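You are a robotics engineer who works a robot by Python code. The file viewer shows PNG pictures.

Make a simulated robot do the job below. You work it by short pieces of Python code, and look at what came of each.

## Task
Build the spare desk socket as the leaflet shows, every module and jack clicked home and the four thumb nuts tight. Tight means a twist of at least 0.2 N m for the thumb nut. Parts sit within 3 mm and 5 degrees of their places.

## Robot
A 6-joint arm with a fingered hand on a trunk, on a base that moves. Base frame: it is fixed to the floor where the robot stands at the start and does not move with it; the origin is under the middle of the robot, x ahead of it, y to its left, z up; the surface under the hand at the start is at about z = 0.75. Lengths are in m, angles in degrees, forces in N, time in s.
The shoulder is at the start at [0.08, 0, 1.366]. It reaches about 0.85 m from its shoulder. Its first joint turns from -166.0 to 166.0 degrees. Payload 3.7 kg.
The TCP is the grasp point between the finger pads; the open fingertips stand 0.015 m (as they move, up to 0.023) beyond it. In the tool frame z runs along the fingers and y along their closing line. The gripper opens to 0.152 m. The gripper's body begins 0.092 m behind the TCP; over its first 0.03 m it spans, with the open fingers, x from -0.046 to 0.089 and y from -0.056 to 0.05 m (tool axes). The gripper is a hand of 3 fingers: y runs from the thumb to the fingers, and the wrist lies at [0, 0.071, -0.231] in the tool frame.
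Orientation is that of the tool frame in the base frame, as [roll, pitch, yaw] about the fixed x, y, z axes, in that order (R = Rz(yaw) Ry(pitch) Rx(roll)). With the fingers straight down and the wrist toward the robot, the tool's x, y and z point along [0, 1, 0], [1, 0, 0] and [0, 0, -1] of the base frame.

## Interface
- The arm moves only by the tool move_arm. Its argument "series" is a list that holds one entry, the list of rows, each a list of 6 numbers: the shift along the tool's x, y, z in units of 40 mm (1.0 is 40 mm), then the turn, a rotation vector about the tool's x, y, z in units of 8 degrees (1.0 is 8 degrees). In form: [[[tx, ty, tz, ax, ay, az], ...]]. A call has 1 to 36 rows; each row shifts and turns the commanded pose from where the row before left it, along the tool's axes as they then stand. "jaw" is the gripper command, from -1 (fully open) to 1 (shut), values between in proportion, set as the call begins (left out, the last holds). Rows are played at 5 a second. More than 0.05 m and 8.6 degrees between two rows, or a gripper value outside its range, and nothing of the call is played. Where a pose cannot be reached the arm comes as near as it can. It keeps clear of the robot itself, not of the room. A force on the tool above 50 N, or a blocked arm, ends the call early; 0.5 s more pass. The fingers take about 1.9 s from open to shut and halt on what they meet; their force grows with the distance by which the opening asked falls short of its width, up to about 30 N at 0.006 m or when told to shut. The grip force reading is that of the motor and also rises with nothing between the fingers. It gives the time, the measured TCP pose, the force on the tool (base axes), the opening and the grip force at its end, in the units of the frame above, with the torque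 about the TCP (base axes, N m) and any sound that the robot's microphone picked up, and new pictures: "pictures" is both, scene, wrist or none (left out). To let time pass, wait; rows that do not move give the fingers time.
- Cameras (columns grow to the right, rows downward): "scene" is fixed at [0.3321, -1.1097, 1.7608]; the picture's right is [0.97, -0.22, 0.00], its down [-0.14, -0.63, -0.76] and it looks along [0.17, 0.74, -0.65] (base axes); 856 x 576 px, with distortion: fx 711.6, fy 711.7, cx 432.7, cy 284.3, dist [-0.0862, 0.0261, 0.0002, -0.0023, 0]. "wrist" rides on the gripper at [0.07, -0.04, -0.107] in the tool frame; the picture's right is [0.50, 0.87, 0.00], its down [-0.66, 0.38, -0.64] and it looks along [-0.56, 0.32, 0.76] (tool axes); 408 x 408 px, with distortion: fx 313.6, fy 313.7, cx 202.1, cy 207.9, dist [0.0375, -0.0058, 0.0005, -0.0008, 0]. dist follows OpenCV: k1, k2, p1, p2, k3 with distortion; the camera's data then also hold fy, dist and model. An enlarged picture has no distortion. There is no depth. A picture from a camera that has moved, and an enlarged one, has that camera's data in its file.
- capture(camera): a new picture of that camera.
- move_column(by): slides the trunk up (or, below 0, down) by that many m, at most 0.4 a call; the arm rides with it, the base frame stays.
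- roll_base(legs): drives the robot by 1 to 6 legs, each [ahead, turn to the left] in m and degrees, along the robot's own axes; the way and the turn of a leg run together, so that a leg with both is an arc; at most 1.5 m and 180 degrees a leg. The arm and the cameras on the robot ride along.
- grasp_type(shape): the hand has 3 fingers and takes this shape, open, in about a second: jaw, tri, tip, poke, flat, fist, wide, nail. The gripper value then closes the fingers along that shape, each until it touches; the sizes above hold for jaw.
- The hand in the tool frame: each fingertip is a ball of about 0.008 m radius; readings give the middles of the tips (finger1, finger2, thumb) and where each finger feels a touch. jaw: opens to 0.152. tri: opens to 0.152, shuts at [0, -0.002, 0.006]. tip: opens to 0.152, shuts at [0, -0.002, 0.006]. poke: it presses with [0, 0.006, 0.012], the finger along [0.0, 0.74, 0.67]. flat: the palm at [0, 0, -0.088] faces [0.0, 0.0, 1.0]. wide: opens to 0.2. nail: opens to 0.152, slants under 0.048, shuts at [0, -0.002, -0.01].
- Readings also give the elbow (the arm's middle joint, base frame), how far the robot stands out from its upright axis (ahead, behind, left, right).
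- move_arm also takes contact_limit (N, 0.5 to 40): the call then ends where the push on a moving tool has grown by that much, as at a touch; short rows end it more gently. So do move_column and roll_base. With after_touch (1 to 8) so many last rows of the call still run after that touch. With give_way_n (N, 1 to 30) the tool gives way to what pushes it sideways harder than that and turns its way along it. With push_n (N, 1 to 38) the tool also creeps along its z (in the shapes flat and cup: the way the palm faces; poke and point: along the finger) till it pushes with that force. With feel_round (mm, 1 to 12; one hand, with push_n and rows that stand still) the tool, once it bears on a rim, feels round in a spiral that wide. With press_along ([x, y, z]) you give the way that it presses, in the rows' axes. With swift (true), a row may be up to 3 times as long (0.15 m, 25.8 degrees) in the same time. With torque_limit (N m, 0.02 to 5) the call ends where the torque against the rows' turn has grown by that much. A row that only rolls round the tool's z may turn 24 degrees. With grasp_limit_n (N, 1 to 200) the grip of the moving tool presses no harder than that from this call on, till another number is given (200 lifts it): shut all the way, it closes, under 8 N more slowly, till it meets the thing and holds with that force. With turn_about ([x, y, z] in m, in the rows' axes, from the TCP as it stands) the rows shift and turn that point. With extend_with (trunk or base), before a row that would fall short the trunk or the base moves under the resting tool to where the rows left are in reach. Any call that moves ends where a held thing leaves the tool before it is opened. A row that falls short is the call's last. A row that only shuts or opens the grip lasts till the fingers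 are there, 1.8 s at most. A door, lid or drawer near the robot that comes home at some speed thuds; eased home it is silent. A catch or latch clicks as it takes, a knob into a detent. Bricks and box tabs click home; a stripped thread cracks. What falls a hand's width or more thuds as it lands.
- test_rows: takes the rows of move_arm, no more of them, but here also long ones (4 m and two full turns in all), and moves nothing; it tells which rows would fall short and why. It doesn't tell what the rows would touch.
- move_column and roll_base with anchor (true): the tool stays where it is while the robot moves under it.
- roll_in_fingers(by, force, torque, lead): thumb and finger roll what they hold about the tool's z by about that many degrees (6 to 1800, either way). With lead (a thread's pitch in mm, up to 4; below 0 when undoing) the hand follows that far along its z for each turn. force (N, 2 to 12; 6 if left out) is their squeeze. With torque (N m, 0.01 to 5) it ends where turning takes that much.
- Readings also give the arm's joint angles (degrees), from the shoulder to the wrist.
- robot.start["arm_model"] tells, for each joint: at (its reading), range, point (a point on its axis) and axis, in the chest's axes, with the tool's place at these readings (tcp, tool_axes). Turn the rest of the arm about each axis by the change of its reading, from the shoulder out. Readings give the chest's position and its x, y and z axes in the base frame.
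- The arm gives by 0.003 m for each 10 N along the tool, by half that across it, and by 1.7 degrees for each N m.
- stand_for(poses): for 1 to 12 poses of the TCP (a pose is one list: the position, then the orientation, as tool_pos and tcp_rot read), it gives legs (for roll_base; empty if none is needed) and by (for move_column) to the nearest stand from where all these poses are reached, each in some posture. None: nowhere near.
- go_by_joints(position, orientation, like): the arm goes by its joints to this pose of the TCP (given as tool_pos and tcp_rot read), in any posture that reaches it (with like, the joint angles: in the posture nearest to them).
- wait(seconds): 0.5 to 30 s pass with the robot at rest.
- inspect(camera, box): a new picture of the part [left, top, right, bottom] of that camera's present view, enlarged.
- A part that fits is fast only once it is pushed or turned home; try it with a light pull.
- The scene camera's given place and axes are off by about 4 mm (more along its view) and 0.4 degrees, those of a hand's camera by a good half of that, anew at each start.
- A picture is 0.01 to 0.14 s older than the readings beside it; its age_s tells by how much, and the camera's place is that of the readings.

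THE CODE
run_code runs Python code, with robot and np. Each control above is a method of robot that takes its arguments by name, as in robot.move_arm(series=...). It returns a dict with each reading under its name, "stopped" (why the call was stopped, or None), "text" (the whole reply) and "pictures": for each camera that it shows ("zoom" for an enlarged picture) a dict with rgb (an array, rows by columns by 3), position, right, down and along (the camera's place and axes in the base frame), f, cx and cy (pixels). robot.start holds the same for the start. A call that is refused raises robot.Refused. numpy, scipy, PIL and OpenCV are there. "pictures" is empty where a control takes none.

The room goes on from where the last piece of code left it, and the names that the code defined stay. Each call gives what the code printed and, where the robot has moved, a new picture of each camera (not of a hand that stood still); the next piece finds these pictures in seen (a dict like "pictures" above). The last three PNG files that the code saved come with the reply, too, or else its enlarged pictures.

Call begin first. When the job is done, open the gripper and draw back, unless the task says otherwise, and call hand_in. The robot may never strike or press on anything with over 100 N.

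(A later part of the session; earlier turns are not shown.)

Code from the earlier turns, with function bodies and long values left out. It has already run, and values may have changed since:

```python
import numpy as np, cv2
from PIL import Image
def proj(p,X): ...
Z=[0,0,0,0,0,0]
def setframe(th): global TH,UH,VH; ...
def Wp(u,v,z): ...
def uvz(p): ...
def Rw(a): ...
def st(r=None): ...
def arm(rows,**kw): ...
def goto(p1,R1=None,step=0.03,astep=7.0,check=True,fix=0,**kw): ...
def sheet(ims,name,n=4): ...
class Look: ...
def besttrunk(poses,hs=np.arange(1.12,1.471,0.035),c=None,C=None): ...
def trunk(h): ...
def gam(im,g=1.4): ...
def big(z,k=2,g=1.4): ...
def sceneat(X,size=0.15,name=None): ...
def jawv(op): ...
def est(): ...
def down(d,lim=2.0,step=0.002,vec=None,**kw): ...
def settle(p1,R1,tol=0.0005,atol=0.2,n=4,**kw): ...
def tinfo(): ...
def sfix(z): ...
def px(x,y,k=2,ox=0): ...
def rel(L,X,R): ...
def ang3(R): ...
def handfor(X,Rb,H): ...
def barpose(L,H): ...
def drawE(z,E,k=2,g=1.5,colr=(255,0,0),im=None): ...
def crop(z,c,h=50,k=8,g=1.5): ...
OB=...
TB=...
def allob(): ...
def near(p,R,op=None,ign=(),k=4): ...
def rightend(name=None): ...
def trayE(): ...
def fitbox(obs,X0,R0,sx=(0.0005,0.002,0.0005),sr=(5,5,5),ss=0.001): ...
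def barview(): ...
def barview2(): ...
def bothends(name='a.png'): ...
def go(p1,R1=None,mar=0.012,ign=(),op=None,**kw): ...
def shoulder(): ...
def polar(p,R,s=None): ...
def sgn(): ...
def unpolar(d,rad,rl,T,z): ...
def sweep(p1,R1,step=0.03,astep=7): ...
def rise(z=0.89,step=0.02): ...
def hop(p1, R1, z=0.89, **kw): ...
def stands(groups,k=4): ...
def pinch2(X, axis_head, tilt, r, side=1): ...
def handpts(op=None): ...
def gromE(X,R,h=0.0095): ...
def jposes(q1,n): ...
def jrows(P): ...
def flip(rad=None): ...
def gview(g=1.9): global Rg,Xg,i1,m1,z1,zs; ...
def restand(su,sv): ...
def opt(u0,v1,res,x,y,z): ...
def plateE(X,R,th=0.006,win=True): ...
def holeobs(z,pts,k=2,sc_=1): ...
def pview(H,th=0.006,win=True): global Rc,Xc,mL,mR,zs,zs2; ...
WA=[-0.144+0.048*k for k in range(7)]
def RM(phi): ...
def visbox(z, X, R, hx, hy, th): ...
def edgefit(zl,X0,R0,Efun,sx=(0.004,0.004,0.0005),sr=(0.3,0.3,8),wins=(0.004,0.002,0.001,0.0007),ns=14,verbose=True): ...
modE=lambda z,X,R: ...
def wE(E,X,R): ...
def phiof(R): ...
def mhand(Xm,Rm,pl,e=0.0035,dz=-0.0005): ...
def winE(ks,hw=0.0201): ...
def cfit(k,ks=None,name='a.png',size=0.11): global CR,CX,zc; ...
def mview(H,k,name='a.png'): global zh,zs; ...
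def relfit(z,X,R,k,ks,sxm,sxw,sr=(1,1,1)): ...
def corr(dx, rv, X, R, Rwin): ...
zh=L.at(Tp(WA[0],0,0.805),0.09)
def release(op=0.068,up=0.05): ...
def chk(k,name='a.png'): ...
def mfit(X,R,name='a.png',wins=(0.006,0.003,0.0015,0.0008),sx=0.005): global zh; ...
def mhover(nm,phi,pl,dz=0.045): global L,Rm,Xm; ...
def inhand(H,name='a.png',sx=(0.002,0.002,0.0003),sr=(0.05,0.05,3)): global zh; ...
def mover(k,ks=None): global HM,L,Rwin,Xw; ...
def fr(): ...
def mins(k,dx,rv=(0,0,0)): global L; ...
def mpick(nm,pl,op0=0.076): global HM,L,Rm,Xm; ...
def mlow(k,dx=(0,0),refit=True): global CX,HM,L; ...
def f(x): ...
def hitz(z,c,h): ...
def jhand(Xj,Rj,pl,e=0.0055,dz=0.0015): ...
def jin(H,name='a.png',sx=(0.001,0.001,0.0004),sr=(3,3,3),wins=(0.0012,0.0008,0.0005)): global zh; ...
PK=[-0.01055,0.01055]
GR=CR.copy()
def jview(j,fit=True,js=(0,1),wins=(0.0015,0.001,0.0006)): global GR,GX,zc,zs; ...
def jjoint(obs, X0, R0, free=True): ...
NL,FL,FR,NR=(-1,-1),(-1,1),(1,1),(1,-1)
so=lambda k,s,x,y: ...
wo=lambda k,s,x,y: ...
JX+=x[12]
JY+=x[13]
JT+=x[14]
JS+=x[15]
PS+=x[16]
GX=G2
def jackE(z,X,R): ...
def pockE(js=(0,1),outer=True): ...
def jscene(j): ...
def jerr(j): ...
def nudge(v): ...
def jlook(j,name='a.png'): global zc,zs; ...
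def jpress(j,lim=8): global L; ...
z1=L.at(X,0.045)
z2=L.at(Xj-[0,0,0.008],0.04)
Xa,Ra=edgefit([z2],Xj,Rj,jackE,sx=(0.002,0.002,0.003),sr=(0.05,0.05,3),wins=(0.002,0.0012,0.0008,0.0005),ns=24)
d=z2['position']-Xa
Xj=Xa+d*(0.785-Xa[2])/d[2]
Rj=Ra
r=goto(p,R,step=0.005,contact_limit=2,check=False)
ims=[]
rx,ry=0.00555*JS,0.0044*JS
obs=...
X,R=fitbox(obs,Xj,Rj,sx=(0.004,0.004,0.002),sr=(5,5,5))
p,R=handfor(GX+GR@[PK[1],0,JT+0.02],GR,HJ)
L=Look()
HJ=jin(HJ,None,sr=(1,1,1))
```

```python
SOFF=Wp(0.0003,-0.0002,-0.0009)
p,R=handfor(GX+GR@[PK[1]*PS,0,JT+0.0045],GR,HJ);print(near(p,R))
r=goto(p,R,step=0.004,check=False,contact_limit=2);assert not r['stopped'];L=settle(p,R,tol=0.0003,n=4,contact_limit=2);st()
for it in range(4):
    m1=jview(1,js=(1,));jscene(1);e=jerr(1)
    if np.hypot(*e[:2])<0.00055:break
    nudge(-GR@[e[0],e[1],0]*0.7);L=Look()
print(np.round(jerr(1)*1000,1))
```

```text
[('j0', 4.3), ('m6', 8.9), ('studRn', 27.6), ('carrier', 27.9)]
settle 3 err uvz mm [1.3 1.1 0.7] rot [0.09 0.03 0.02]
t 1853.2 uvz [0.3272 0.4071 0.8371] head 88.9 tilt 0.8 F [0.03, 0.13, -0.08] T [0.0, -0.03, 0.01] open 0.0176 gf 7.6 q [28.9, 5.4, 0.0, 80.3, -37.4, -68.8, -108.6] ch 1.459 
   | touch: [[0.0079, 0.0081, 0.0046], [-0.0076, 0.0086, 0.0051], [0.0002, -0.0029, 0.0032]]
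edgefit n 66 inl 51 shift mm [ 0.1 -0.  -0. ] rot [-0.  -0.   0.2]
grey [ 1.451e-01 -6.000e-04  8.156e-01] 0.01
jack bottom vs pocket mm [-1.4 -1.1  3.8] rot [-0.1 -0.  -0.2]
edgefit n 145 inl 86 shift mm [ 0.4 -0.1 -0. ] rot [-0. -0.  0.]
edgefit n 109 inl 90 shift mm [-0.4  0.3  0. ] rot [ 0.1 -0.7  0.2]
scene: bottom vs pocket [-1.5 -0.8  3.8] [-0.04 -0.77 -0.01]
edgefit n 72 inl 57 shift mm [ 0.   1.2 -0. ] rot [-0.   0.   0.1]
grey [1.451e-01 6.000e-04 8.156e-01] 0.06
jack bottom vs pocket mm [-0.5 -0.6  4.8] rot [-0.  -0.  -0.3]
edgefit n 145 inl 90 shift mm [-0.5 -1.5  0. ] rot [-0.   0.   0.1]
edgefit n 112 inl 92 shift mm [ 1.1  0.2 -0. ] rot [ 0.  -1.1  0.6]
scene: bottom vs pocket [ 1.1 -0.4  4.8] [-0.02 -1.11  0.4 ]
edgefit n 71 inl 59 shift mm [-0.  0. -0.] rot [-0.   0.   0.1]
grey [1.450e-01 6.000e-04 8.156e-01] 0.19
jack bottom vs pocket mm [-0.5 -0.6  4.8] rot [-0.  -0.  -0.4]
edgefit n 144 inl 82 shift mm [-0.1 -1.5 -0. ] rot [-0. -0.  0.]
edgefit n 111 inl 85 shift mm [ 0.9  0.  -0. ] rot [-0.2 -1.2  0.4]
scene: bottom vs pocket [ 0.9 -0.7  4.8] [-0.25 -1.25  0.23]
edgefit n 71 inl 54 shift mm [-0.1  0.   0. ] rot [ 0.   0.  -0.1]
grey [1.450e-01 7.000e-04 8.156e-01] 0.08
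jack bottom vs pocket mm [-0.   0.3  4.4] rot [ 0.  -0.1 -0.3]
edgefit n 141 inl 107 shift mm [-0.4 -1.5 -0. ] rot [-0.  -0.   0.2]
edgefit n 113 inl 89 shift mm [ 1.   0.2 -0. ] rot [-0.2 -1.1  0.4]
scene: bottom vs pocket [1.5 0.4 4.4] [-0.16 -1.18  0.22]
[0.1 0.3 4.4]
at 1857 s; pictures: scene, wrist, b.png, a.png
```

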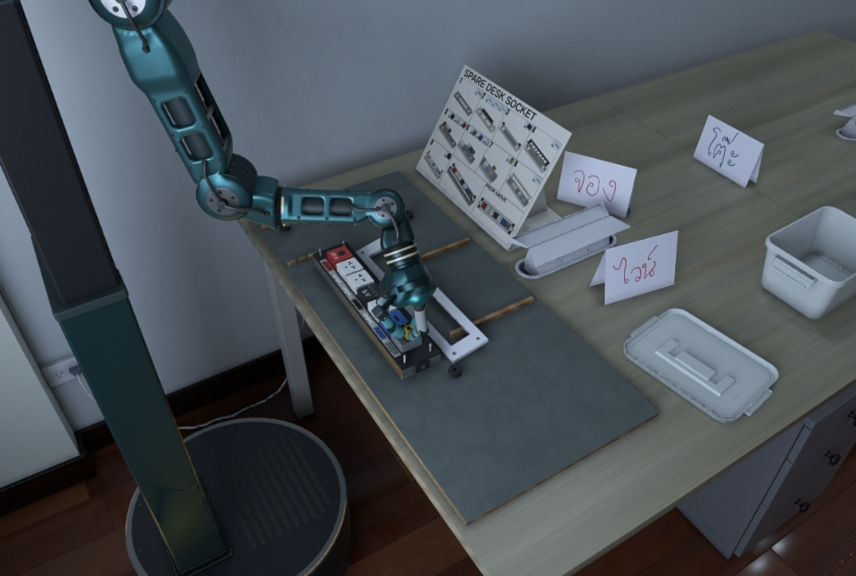

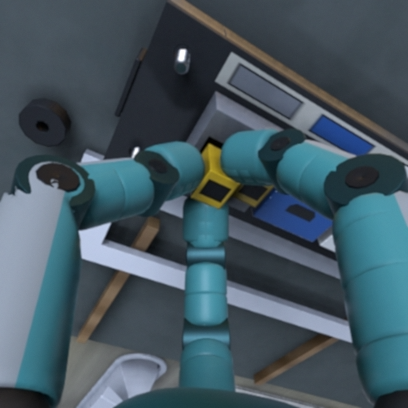

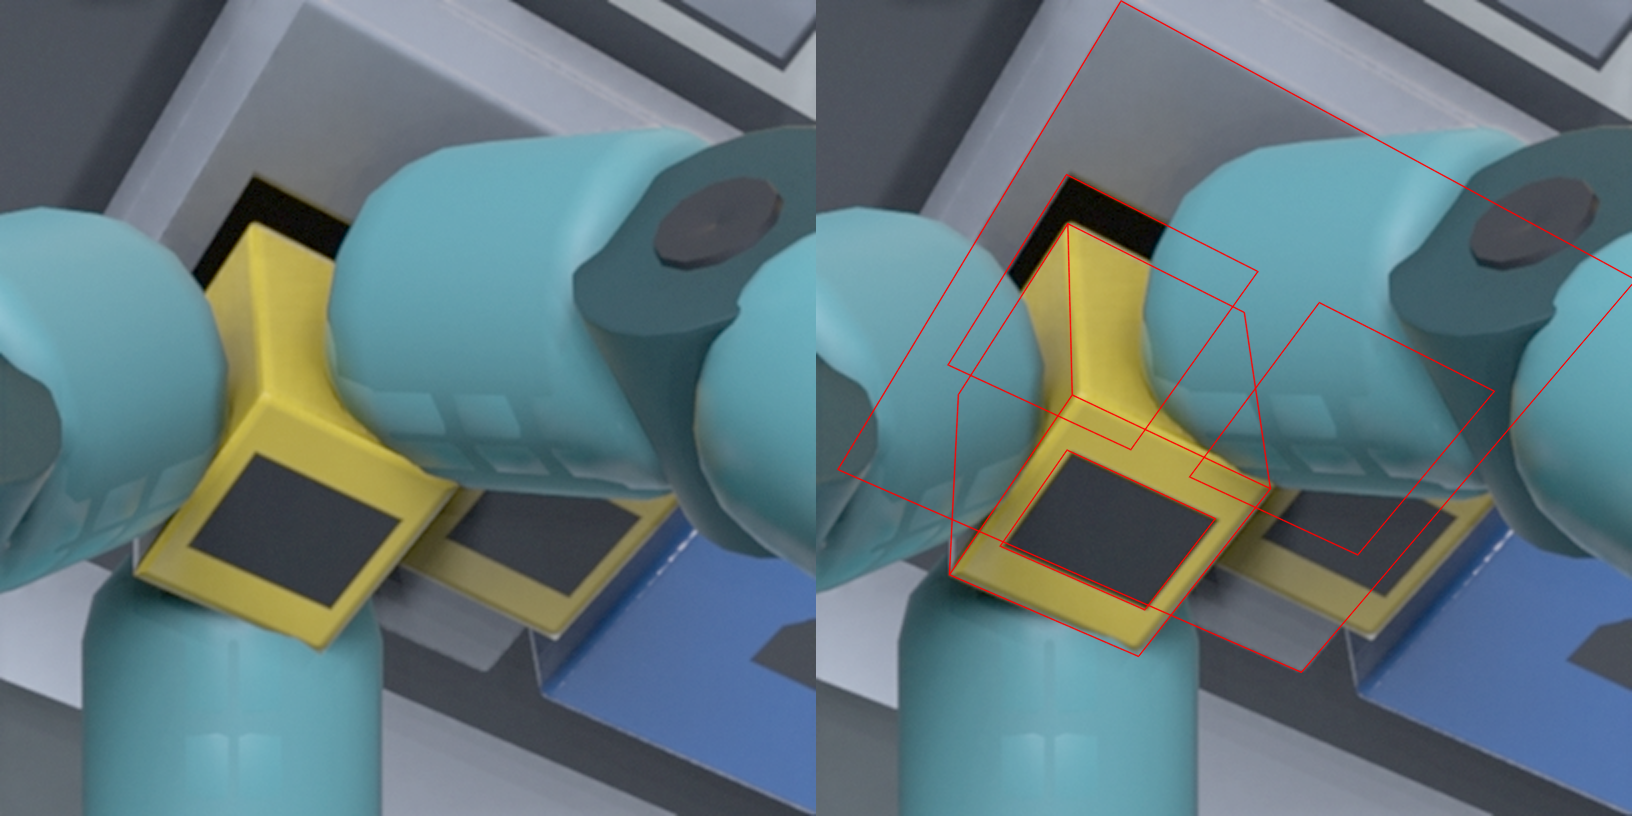

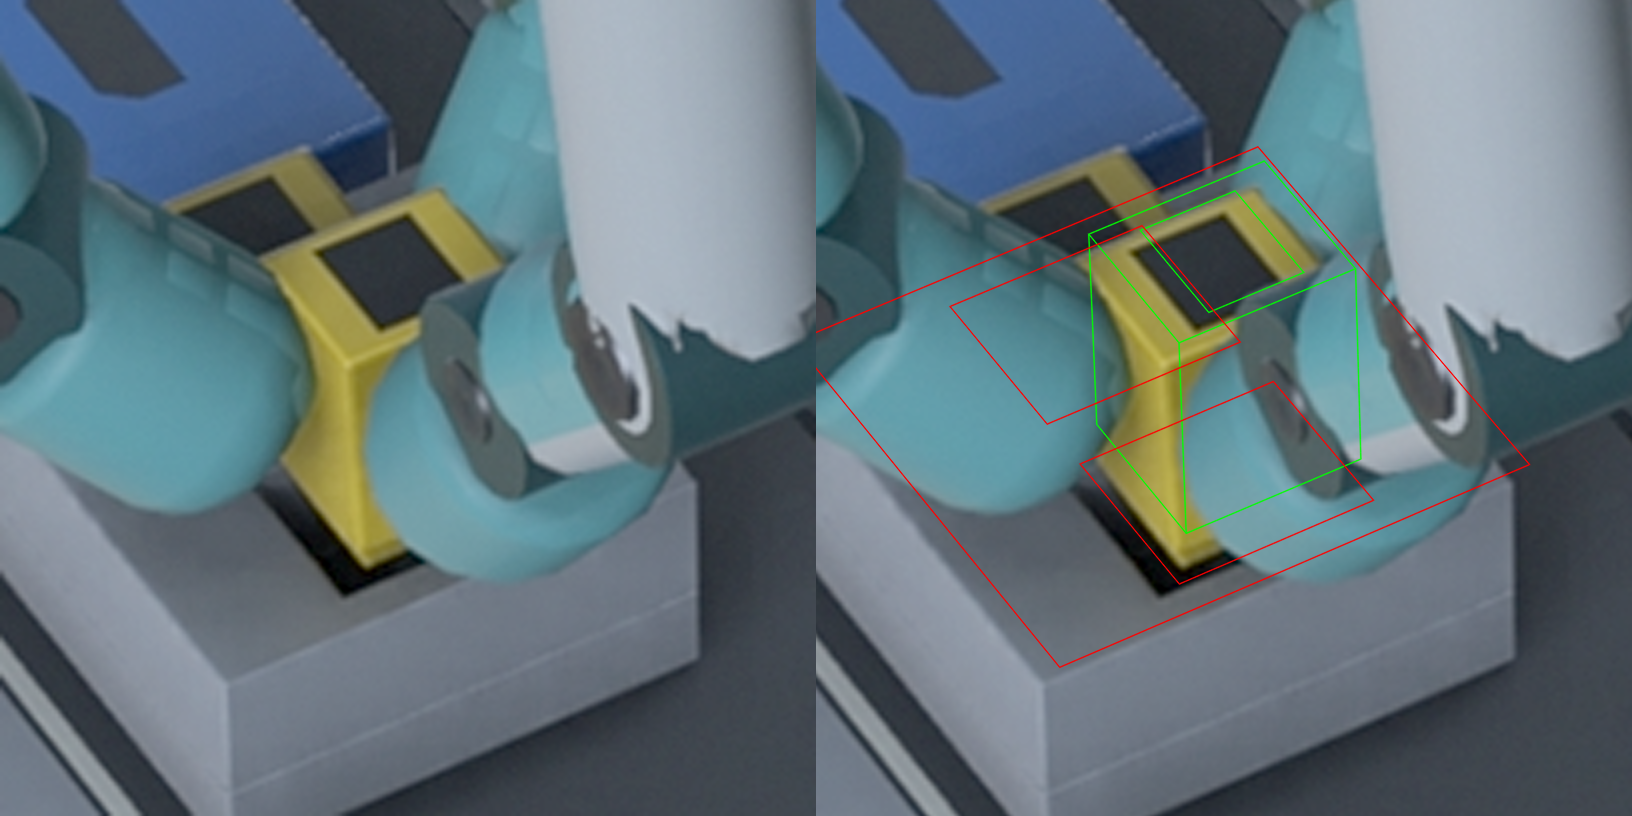

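```python
Rr=est()[1];r=arm([list(Rr.T@(np.array([0,0,-0.0008])-(VH*0.0001 if i<3 else 0))/0.04)+[0,0,0] for i in range(20)],contact_limit=1.5);st();L=Look();tinfo();print(np.round(jerr(1)*1000,1),fr());m1=jview(1,False)
```

```text
t 1858.2 uvz [0.3277 0.4087 0.8371] head 88.9 tilt 0.8 F [0.6, 0.2, 0.3] T [0.02, 0.0, 0.02] open 0.0171 gf 8.4 q [28.9, 5.8, 0.0, 79.8, -37.4, -68.5, -108.5] ch 1.459 STOP:stopped in row 3: the force on the tool changed by as much as was asked; the commanded pose now lies on the row's line, as far along as the tool got
   | touch: [[0.0082, 0.0081, 0.0044], [-0.0086, 0.008, 0.0054], [-0.0002, -0.0028, 0.0027]]
   | stopped in row 3: the force on the tool changed by as much as was asked; the commanded pose now lies on the row's line, as far along as the tool got
  finger 0 touch uvz [0.3194 0.4024 0.8323] from ball mm [-0.4  6.6  0.9]
  finger 1 touch uvz [0.3198 0.4172 0.8316] from ball mm [-0.5 -6.8  0.4]
  finger 2 touch uvz [0.3309 0.4096 0.8345] from ball mm [-6.6  0.2  0.5]
[0.2 0.4 4.2] ([15.9, 16.1, 9.9], [True, True, True], 8.5)
jack bottom vs pocket mm [0.1 0.4 4.2] rot [ 0.  -0.1 -0.3]
at 1859 s; pictures: scene, wrist, b.png, a.png
```

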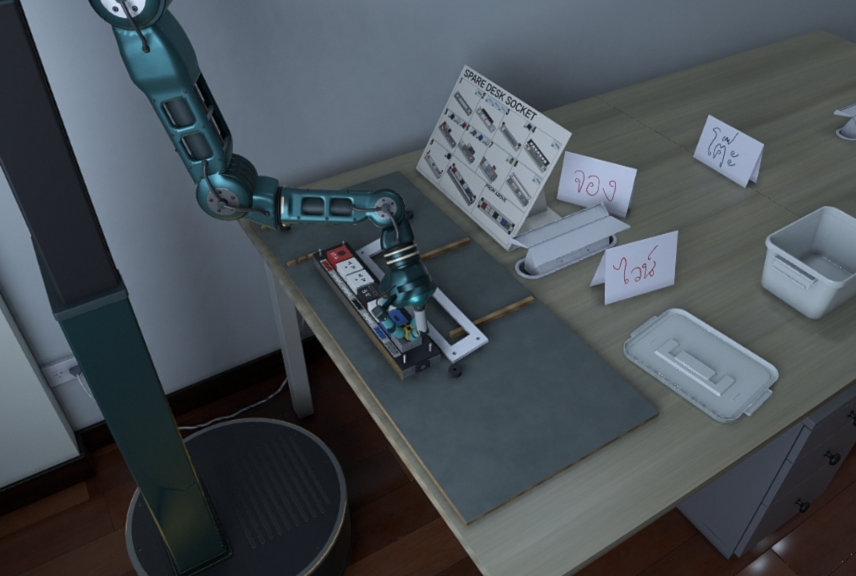

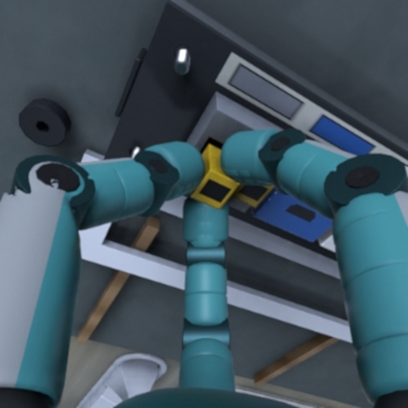

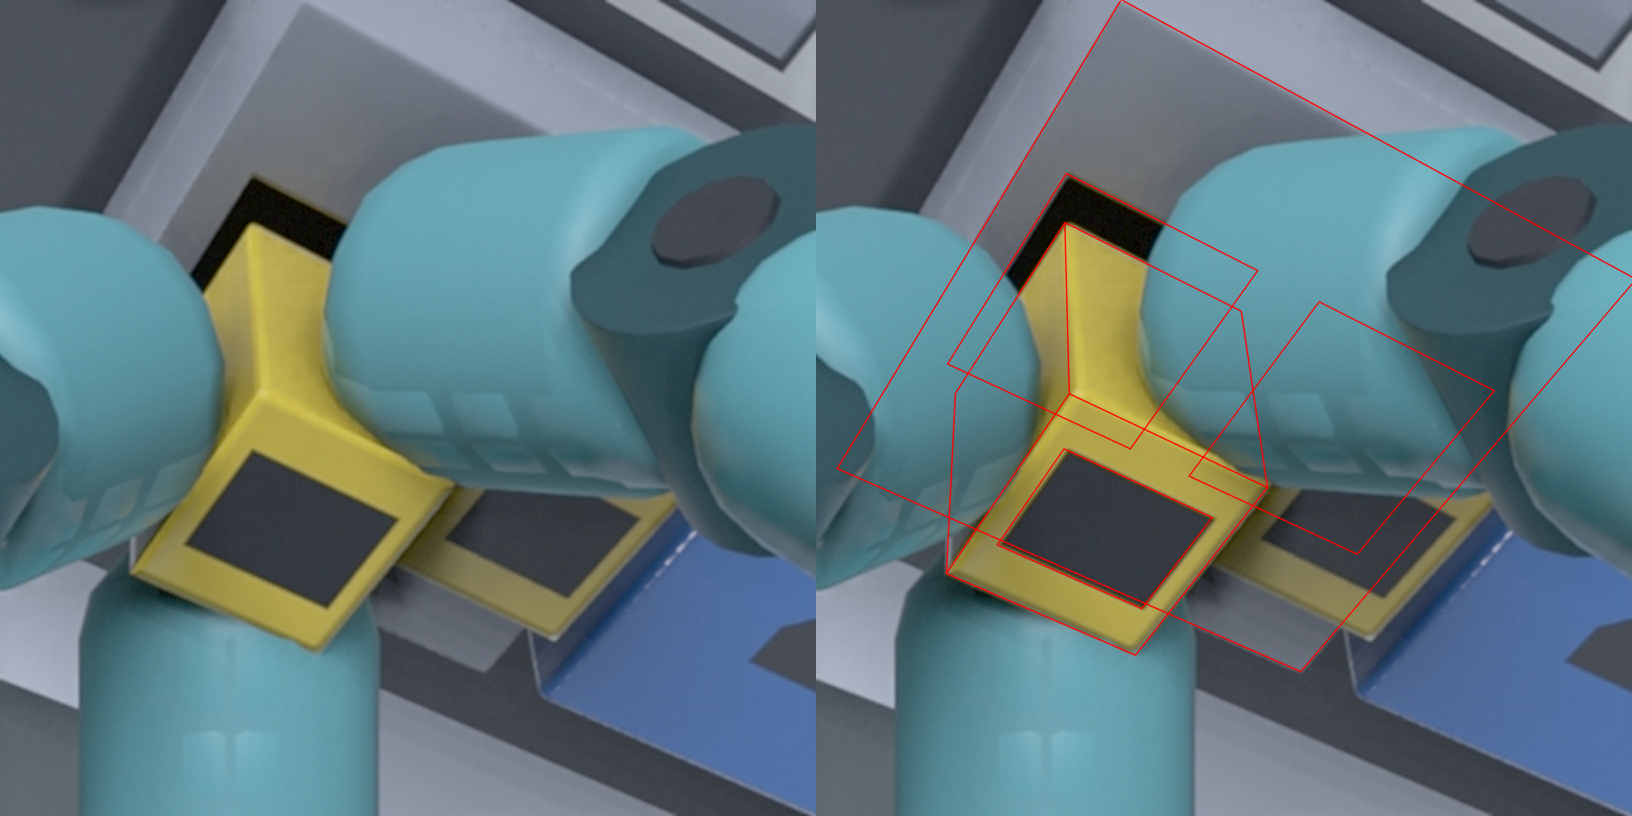

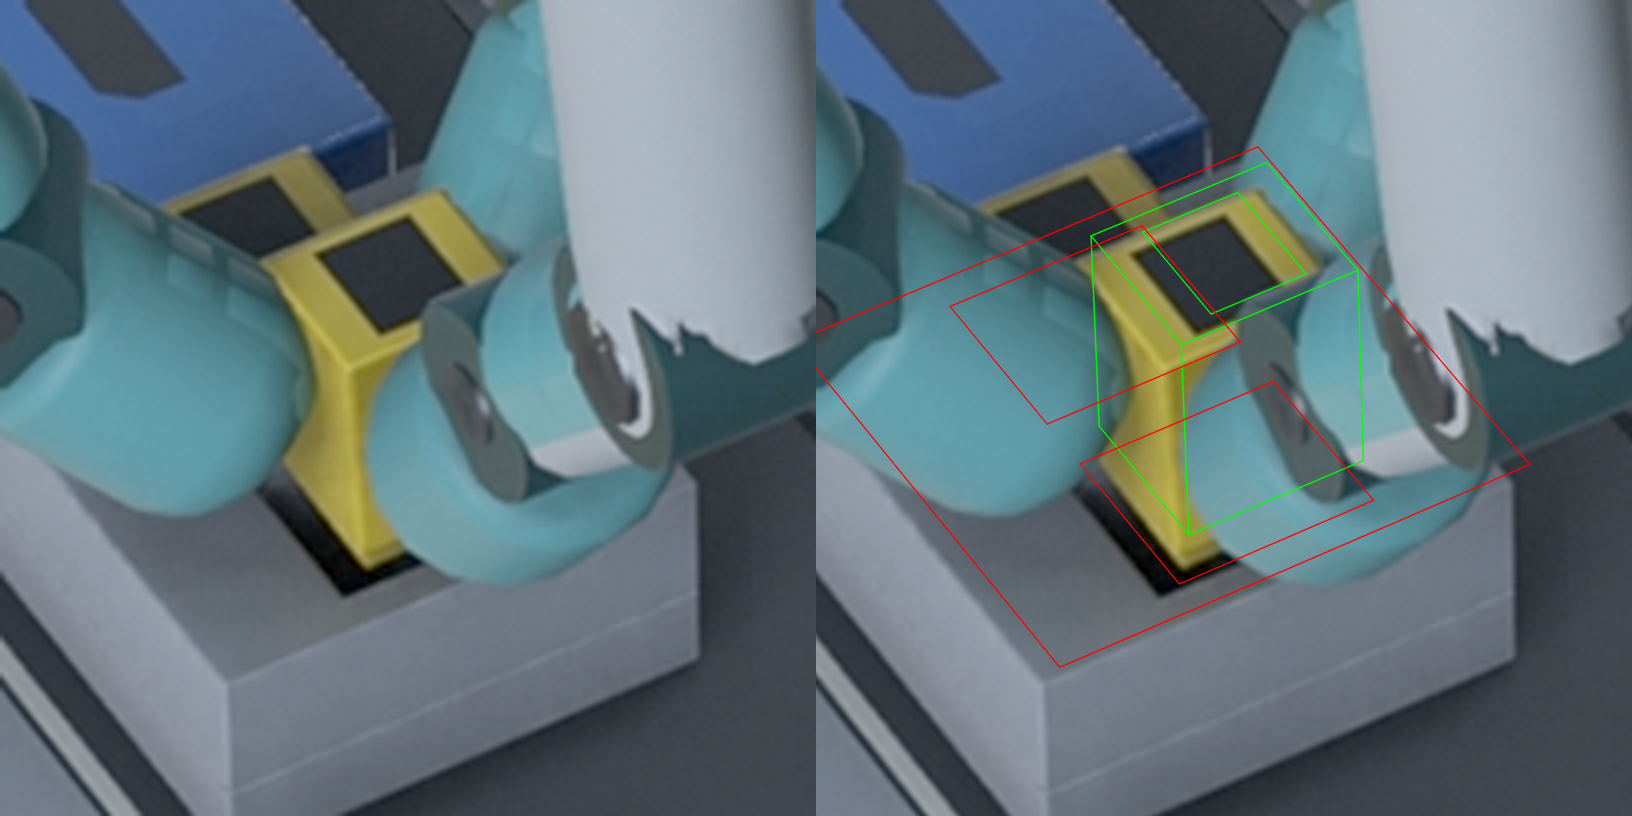

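```python
obs=[so('r',NL,317,255),so('r',FL,411,216),so('r',NR,382,333),so('t',NL,262,265),so('t',NR,352,367),so('t',FL,443,189),so('b',NR,360,557),
so(1,NR,343,597),so('o',NR,229,684),so('o',FR,697,481),
wo('t',NR,264,391),wo('t',NL,453,486),wo('t',FL,317,654),wo('t',FR,131,572),wo('b',NR,250,223),wo('r',NR,252,450),wo('r',NL,398,520),wo('r',FL,328,609),wo('r',FR,186,545),wo(1,NR,253,175),wo('o',NR,304,2),wo('o',FL,486,672)]
X,R=barpose(L,HJ);G2,X2,R2,x=jjoint(obs,X,R)
print('bottom vs pocket',np.round(GR.T@(X2-R2@[0,0,JT+x[14]]-G2-GR@[PK[1]*(PS+x[16]),0,0])*1000,1),ang3(R2))
```

```text
rms 0.68 grey [ 0.1 -0.3  0.7] jack [-0.6  0.6 -1. ] [ 0.2 -1.2 -1. ] scene [ 0.4 -1.5 -1.2] size [-0.05  0.18 -0.25] [-0.002 -0.005]
bottom vs pocket [-0.   1.3  2.8] [ 0.25 -1.26 -1.16]
at 1859 s; pictures: none, as the robot has not moved
```

```python
GX=G2;HJ=rel(L,X2,R2);SOFF=x[9:12].copy()
nudge(np.array([0,0,0.001]));nudge(-GR@[0,0.0013,0]);L=Look();m1=jview(1,js=(1,));jscene(1);e=jerr(1)
if np.hypot(*e[:2])<0.0007:
    Rr=est()[1];r=arm([list(Rr.T@(np.array([0,0,-0.0008]))/0.04)+[0,0,0] for i in range(20)],contact_limit=2);st();L=Look();print(np.round(jerr(1)*1000,1),fr());m1=jview(1,False)
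```

```text
edgefit n 62 inl 47 shift mm [-0.1 -0.4 -0. ] rot [-0.  -0.   0.3]
grey [0.145  0.     0.8163] 0.38
jack bottom vs pocket mm [ 0.1 -0.1  3.1] rot [ 0.2 -1.3 -1.6]
edgefit n 132 inl 91 shift mm [-0.3  0.3  0. ] rot [-0.   0.   0.1]
edgefit n 109 inl 91 shift mm [ 0.1 -0.2  0. ] rot [ 0.1 -0.6  0.6]
scene: bottom vs pocket [ 0.5 -0.2  3.1] [ 0.35 -1.81 -0.6 ]
t 1864.1 uvz [0.3286 0.407  0.8287] head 88.9 tilt 0.8 F [0.4, 0.3, 0.5] T [-0.01, 0.03, -0.01] open 0.0175 gf 7.8 q [29.1, 5.9, 0.0, 78.0, -37.8, -67.1, -107.6] ch 1.459 STOP:stopped in row 13: the force on the tool changed by as much as was asked; the commanded pose now lies on the row's line, as far along as the tool got
   | touch: [[0.0074, 0.0078, 0.0068], [-0.0085, 0.0085, 0.0049], [0.0003, -0.003, 0.0022]]
   | stopped in row 13: the force on the tool changed by as much as was asked; the commanded pose now lies on the row's line, as far along as the tool got
[ 0.3 -0.4 -5.8] ([16.8, 15.9, 9.9], [True, True, True], 8.3)
jack bottom vs pocket mm [ 0.2 -0.4 -5.8] rot [ 0.2 -1.3 -1.6]
at 1865 s; pictures: scene, wrist, b.png, a.png
```

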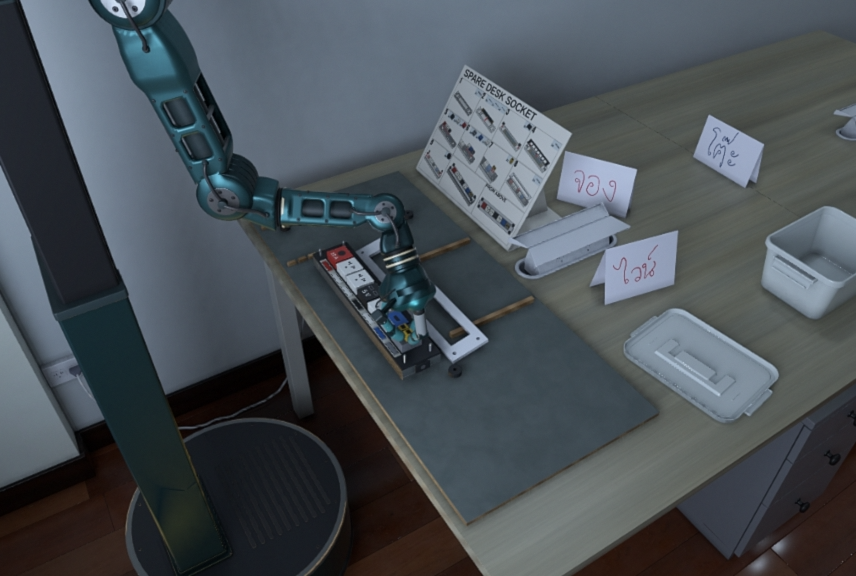

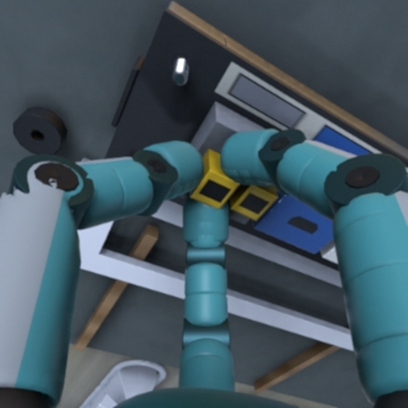

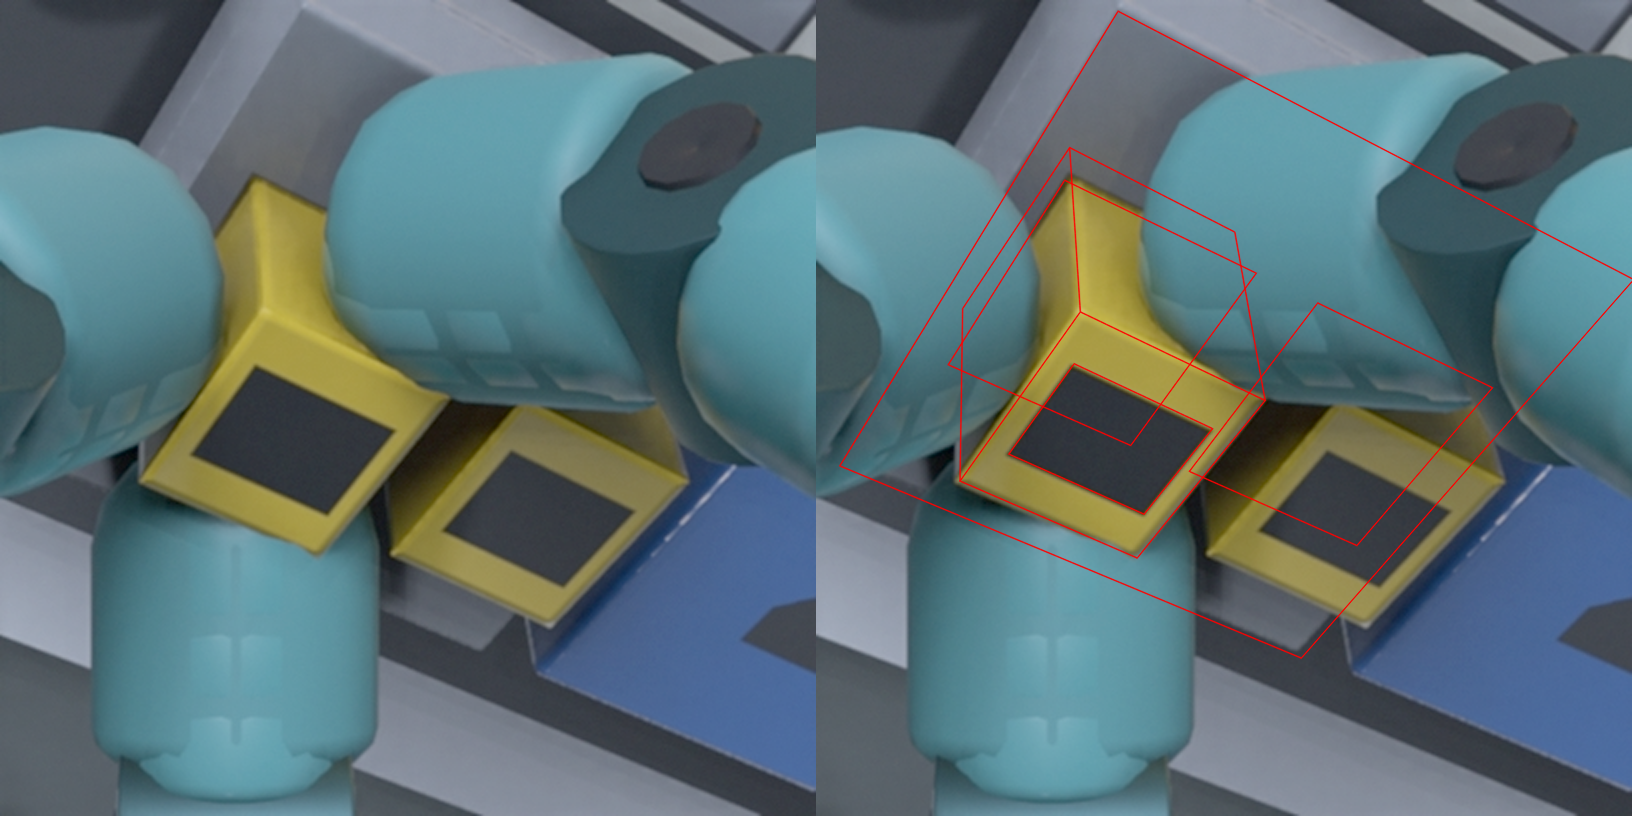

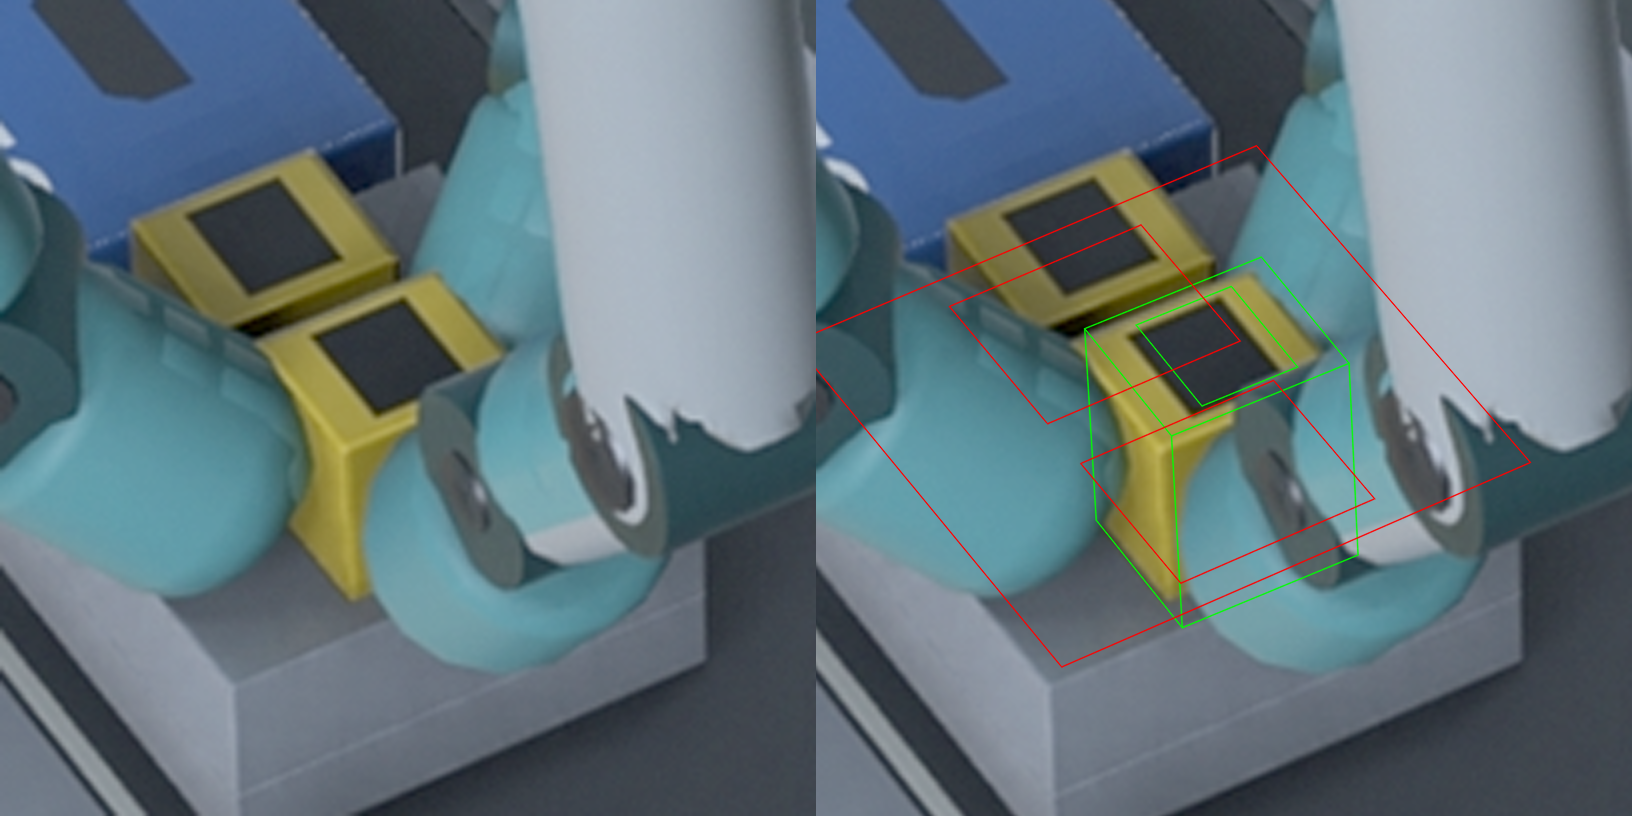

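```python
nudge(np.array([0,0,0.0007]));arm([Z]*5,jaw=jawv(0.034));st();p,R=est();r=goto(p+[0,0,0.033],R,step=0.005,check=False,contact_limit=2);assert not r['stopped']
L=Look();GX[2]=0.8156
r=jpress(1,6);t=r['text']
r=down(0.004,8,0.0007);st();print('tcp above module',round((est()[0][2]-GX[2])*1000,1))
p,R=est();goto(p+[0,0,0.04],R,step=0.008,check=False);arm([Z]*6,jaw=jawv(0.09));L=Look();jlook(1,'b.png')
TB['j1']=(WA[6]+PK[1],0,0,0.0073,0.0083,0.827);TB['j0']=(WA[6]+PK[0],0,0,0.0073,0.0083,0.827)
```

```text
t 1867.8 uvz [0.3273 0.4067 0.8311] head 88.9 tilt 0.7 F [0.33, -0.19, 1.98] T [0.04, 0.08, 0.03] open 0.0341 gf 0.0 q [29.2, 5.9, 0.0, 78.2, -37.6, -67.4, -107.9] ch 1.457 
   | touch: [[0.0215, 0.0174, 0.0159], -, -]
([7.0, 6.5, 6.9], [False, False, False], 10.1) [[0.0061, 0.0034, 0.0065], [-0.006, 0.0024, 0.0068], [0.0003, -0.0069, 0.0059]]
settle 2 err uvz mm [-0.   0.3  0.9] rot [0.08 0.06 0.01]
t 1879.7 uvz [0.3232 0.4081 0.8416] head 88.9 tilt 0.1 F [0.8, -0.1, 1.1] T [0.0, 0.01, 0.02] open 0.0001 gf 10.3 q [28.0, 5.6, 0.0, 81.2, -37.6, -70.8, -109.0] ch 1.458 STOP:stopped in row 13: the force on the tool changed by as much as was asked; the commanded pose now lies on the row's line, as far along as the tool got
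   | heard: snap
   | stopped in row 13: the force on the tool changed by as much as was asked; the commanded pose now lies on the row's line, as far along as the tool got
tcp above module 25.8
t 1881.6 uvz [0.3247 0.4106 0.8418] head 88.9 tilt 0.1 F [0.8, 0.1, 1.1] T [-0.03, -0.02, 0.0] open 0.0001 gf 10.2 q [28.0, 5.8, 0.0, 81.0, -37.6, -70.8, -109.0] ch 1.458 STOP:stopped in row 6: the force on the tool changed by as much as was asked; the commanded pose now lies on the row's line, as far along as the tool got
   | stopped in row 6: the force on the tool changed by as much as was asked; the commanded pose now lies on the row's line, as far along as the tool got
tcp above module 26.1
at 1885 s; pictures: scene, wrist, b.png
```

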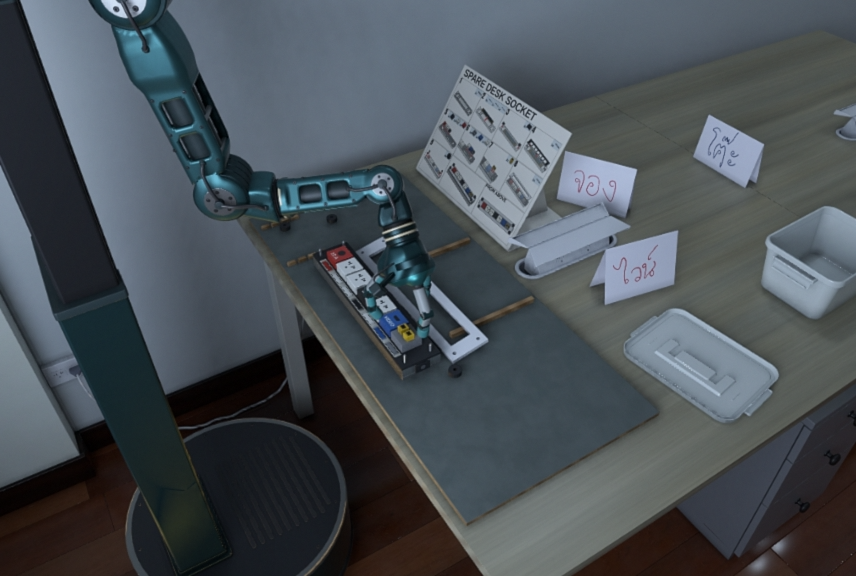

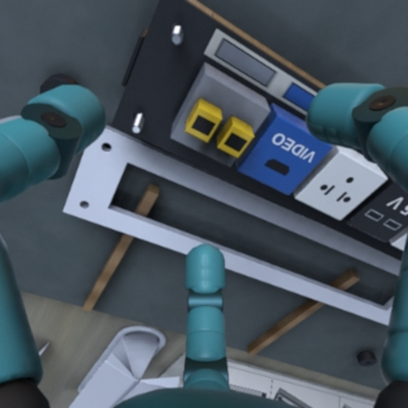

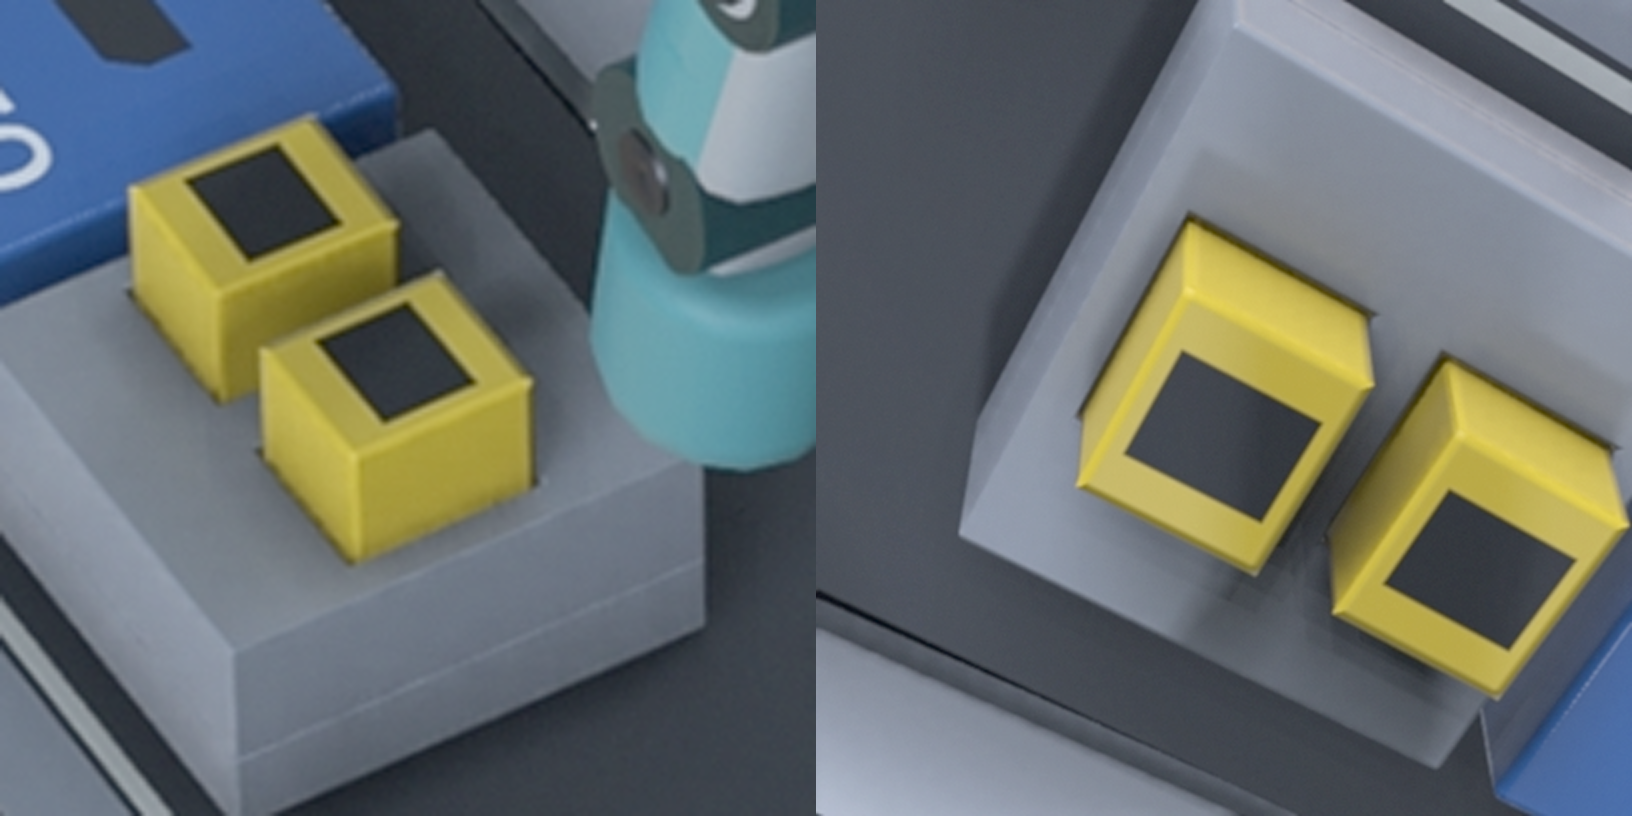

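```python
rise(0.93)
p,R=Wp(0.19,0.46,0.96),Rw(95);print(polar(p,R)[:3]);sweep(p,R);L=Look();st()
zs=sfix(sceneat(Wp(0.35,0.51,0.775),0.14));i1,m1=crop(zs,proj(zs,Wp(0.35,0.51,0.775)),204,2,1.2)
zs2=sfix(sceneat(Wp(0.03,0.51,0.775),0.14));i2,m2=crop(zs2,proj(zs2,Wp(0.03,0.51,0.775)),204,2,1.2)
sheet([i2,i1],'a.png',2);Image.fromarray(big(L.w,3,1.3)).save('b.png')
```

```text
(np.float64(0.3507699568210439), np.float64(-14.727598947256057), np.float64(109.72759894725607))
t 1888.6 uvz [0.1895 0.4587 0.9582] head 94.8 tilt 0.4 F [0.06, -0.21, 0.29] T [0.0, 0.01, -0.02] open 0.0893 gf 0.1 q [3.5, 7.3, 0.0, 104.8, -40.8, -101.8, -110.5] ch 1.458
at 1889 s; pictures: scene, wrist, a.png, b.png
```

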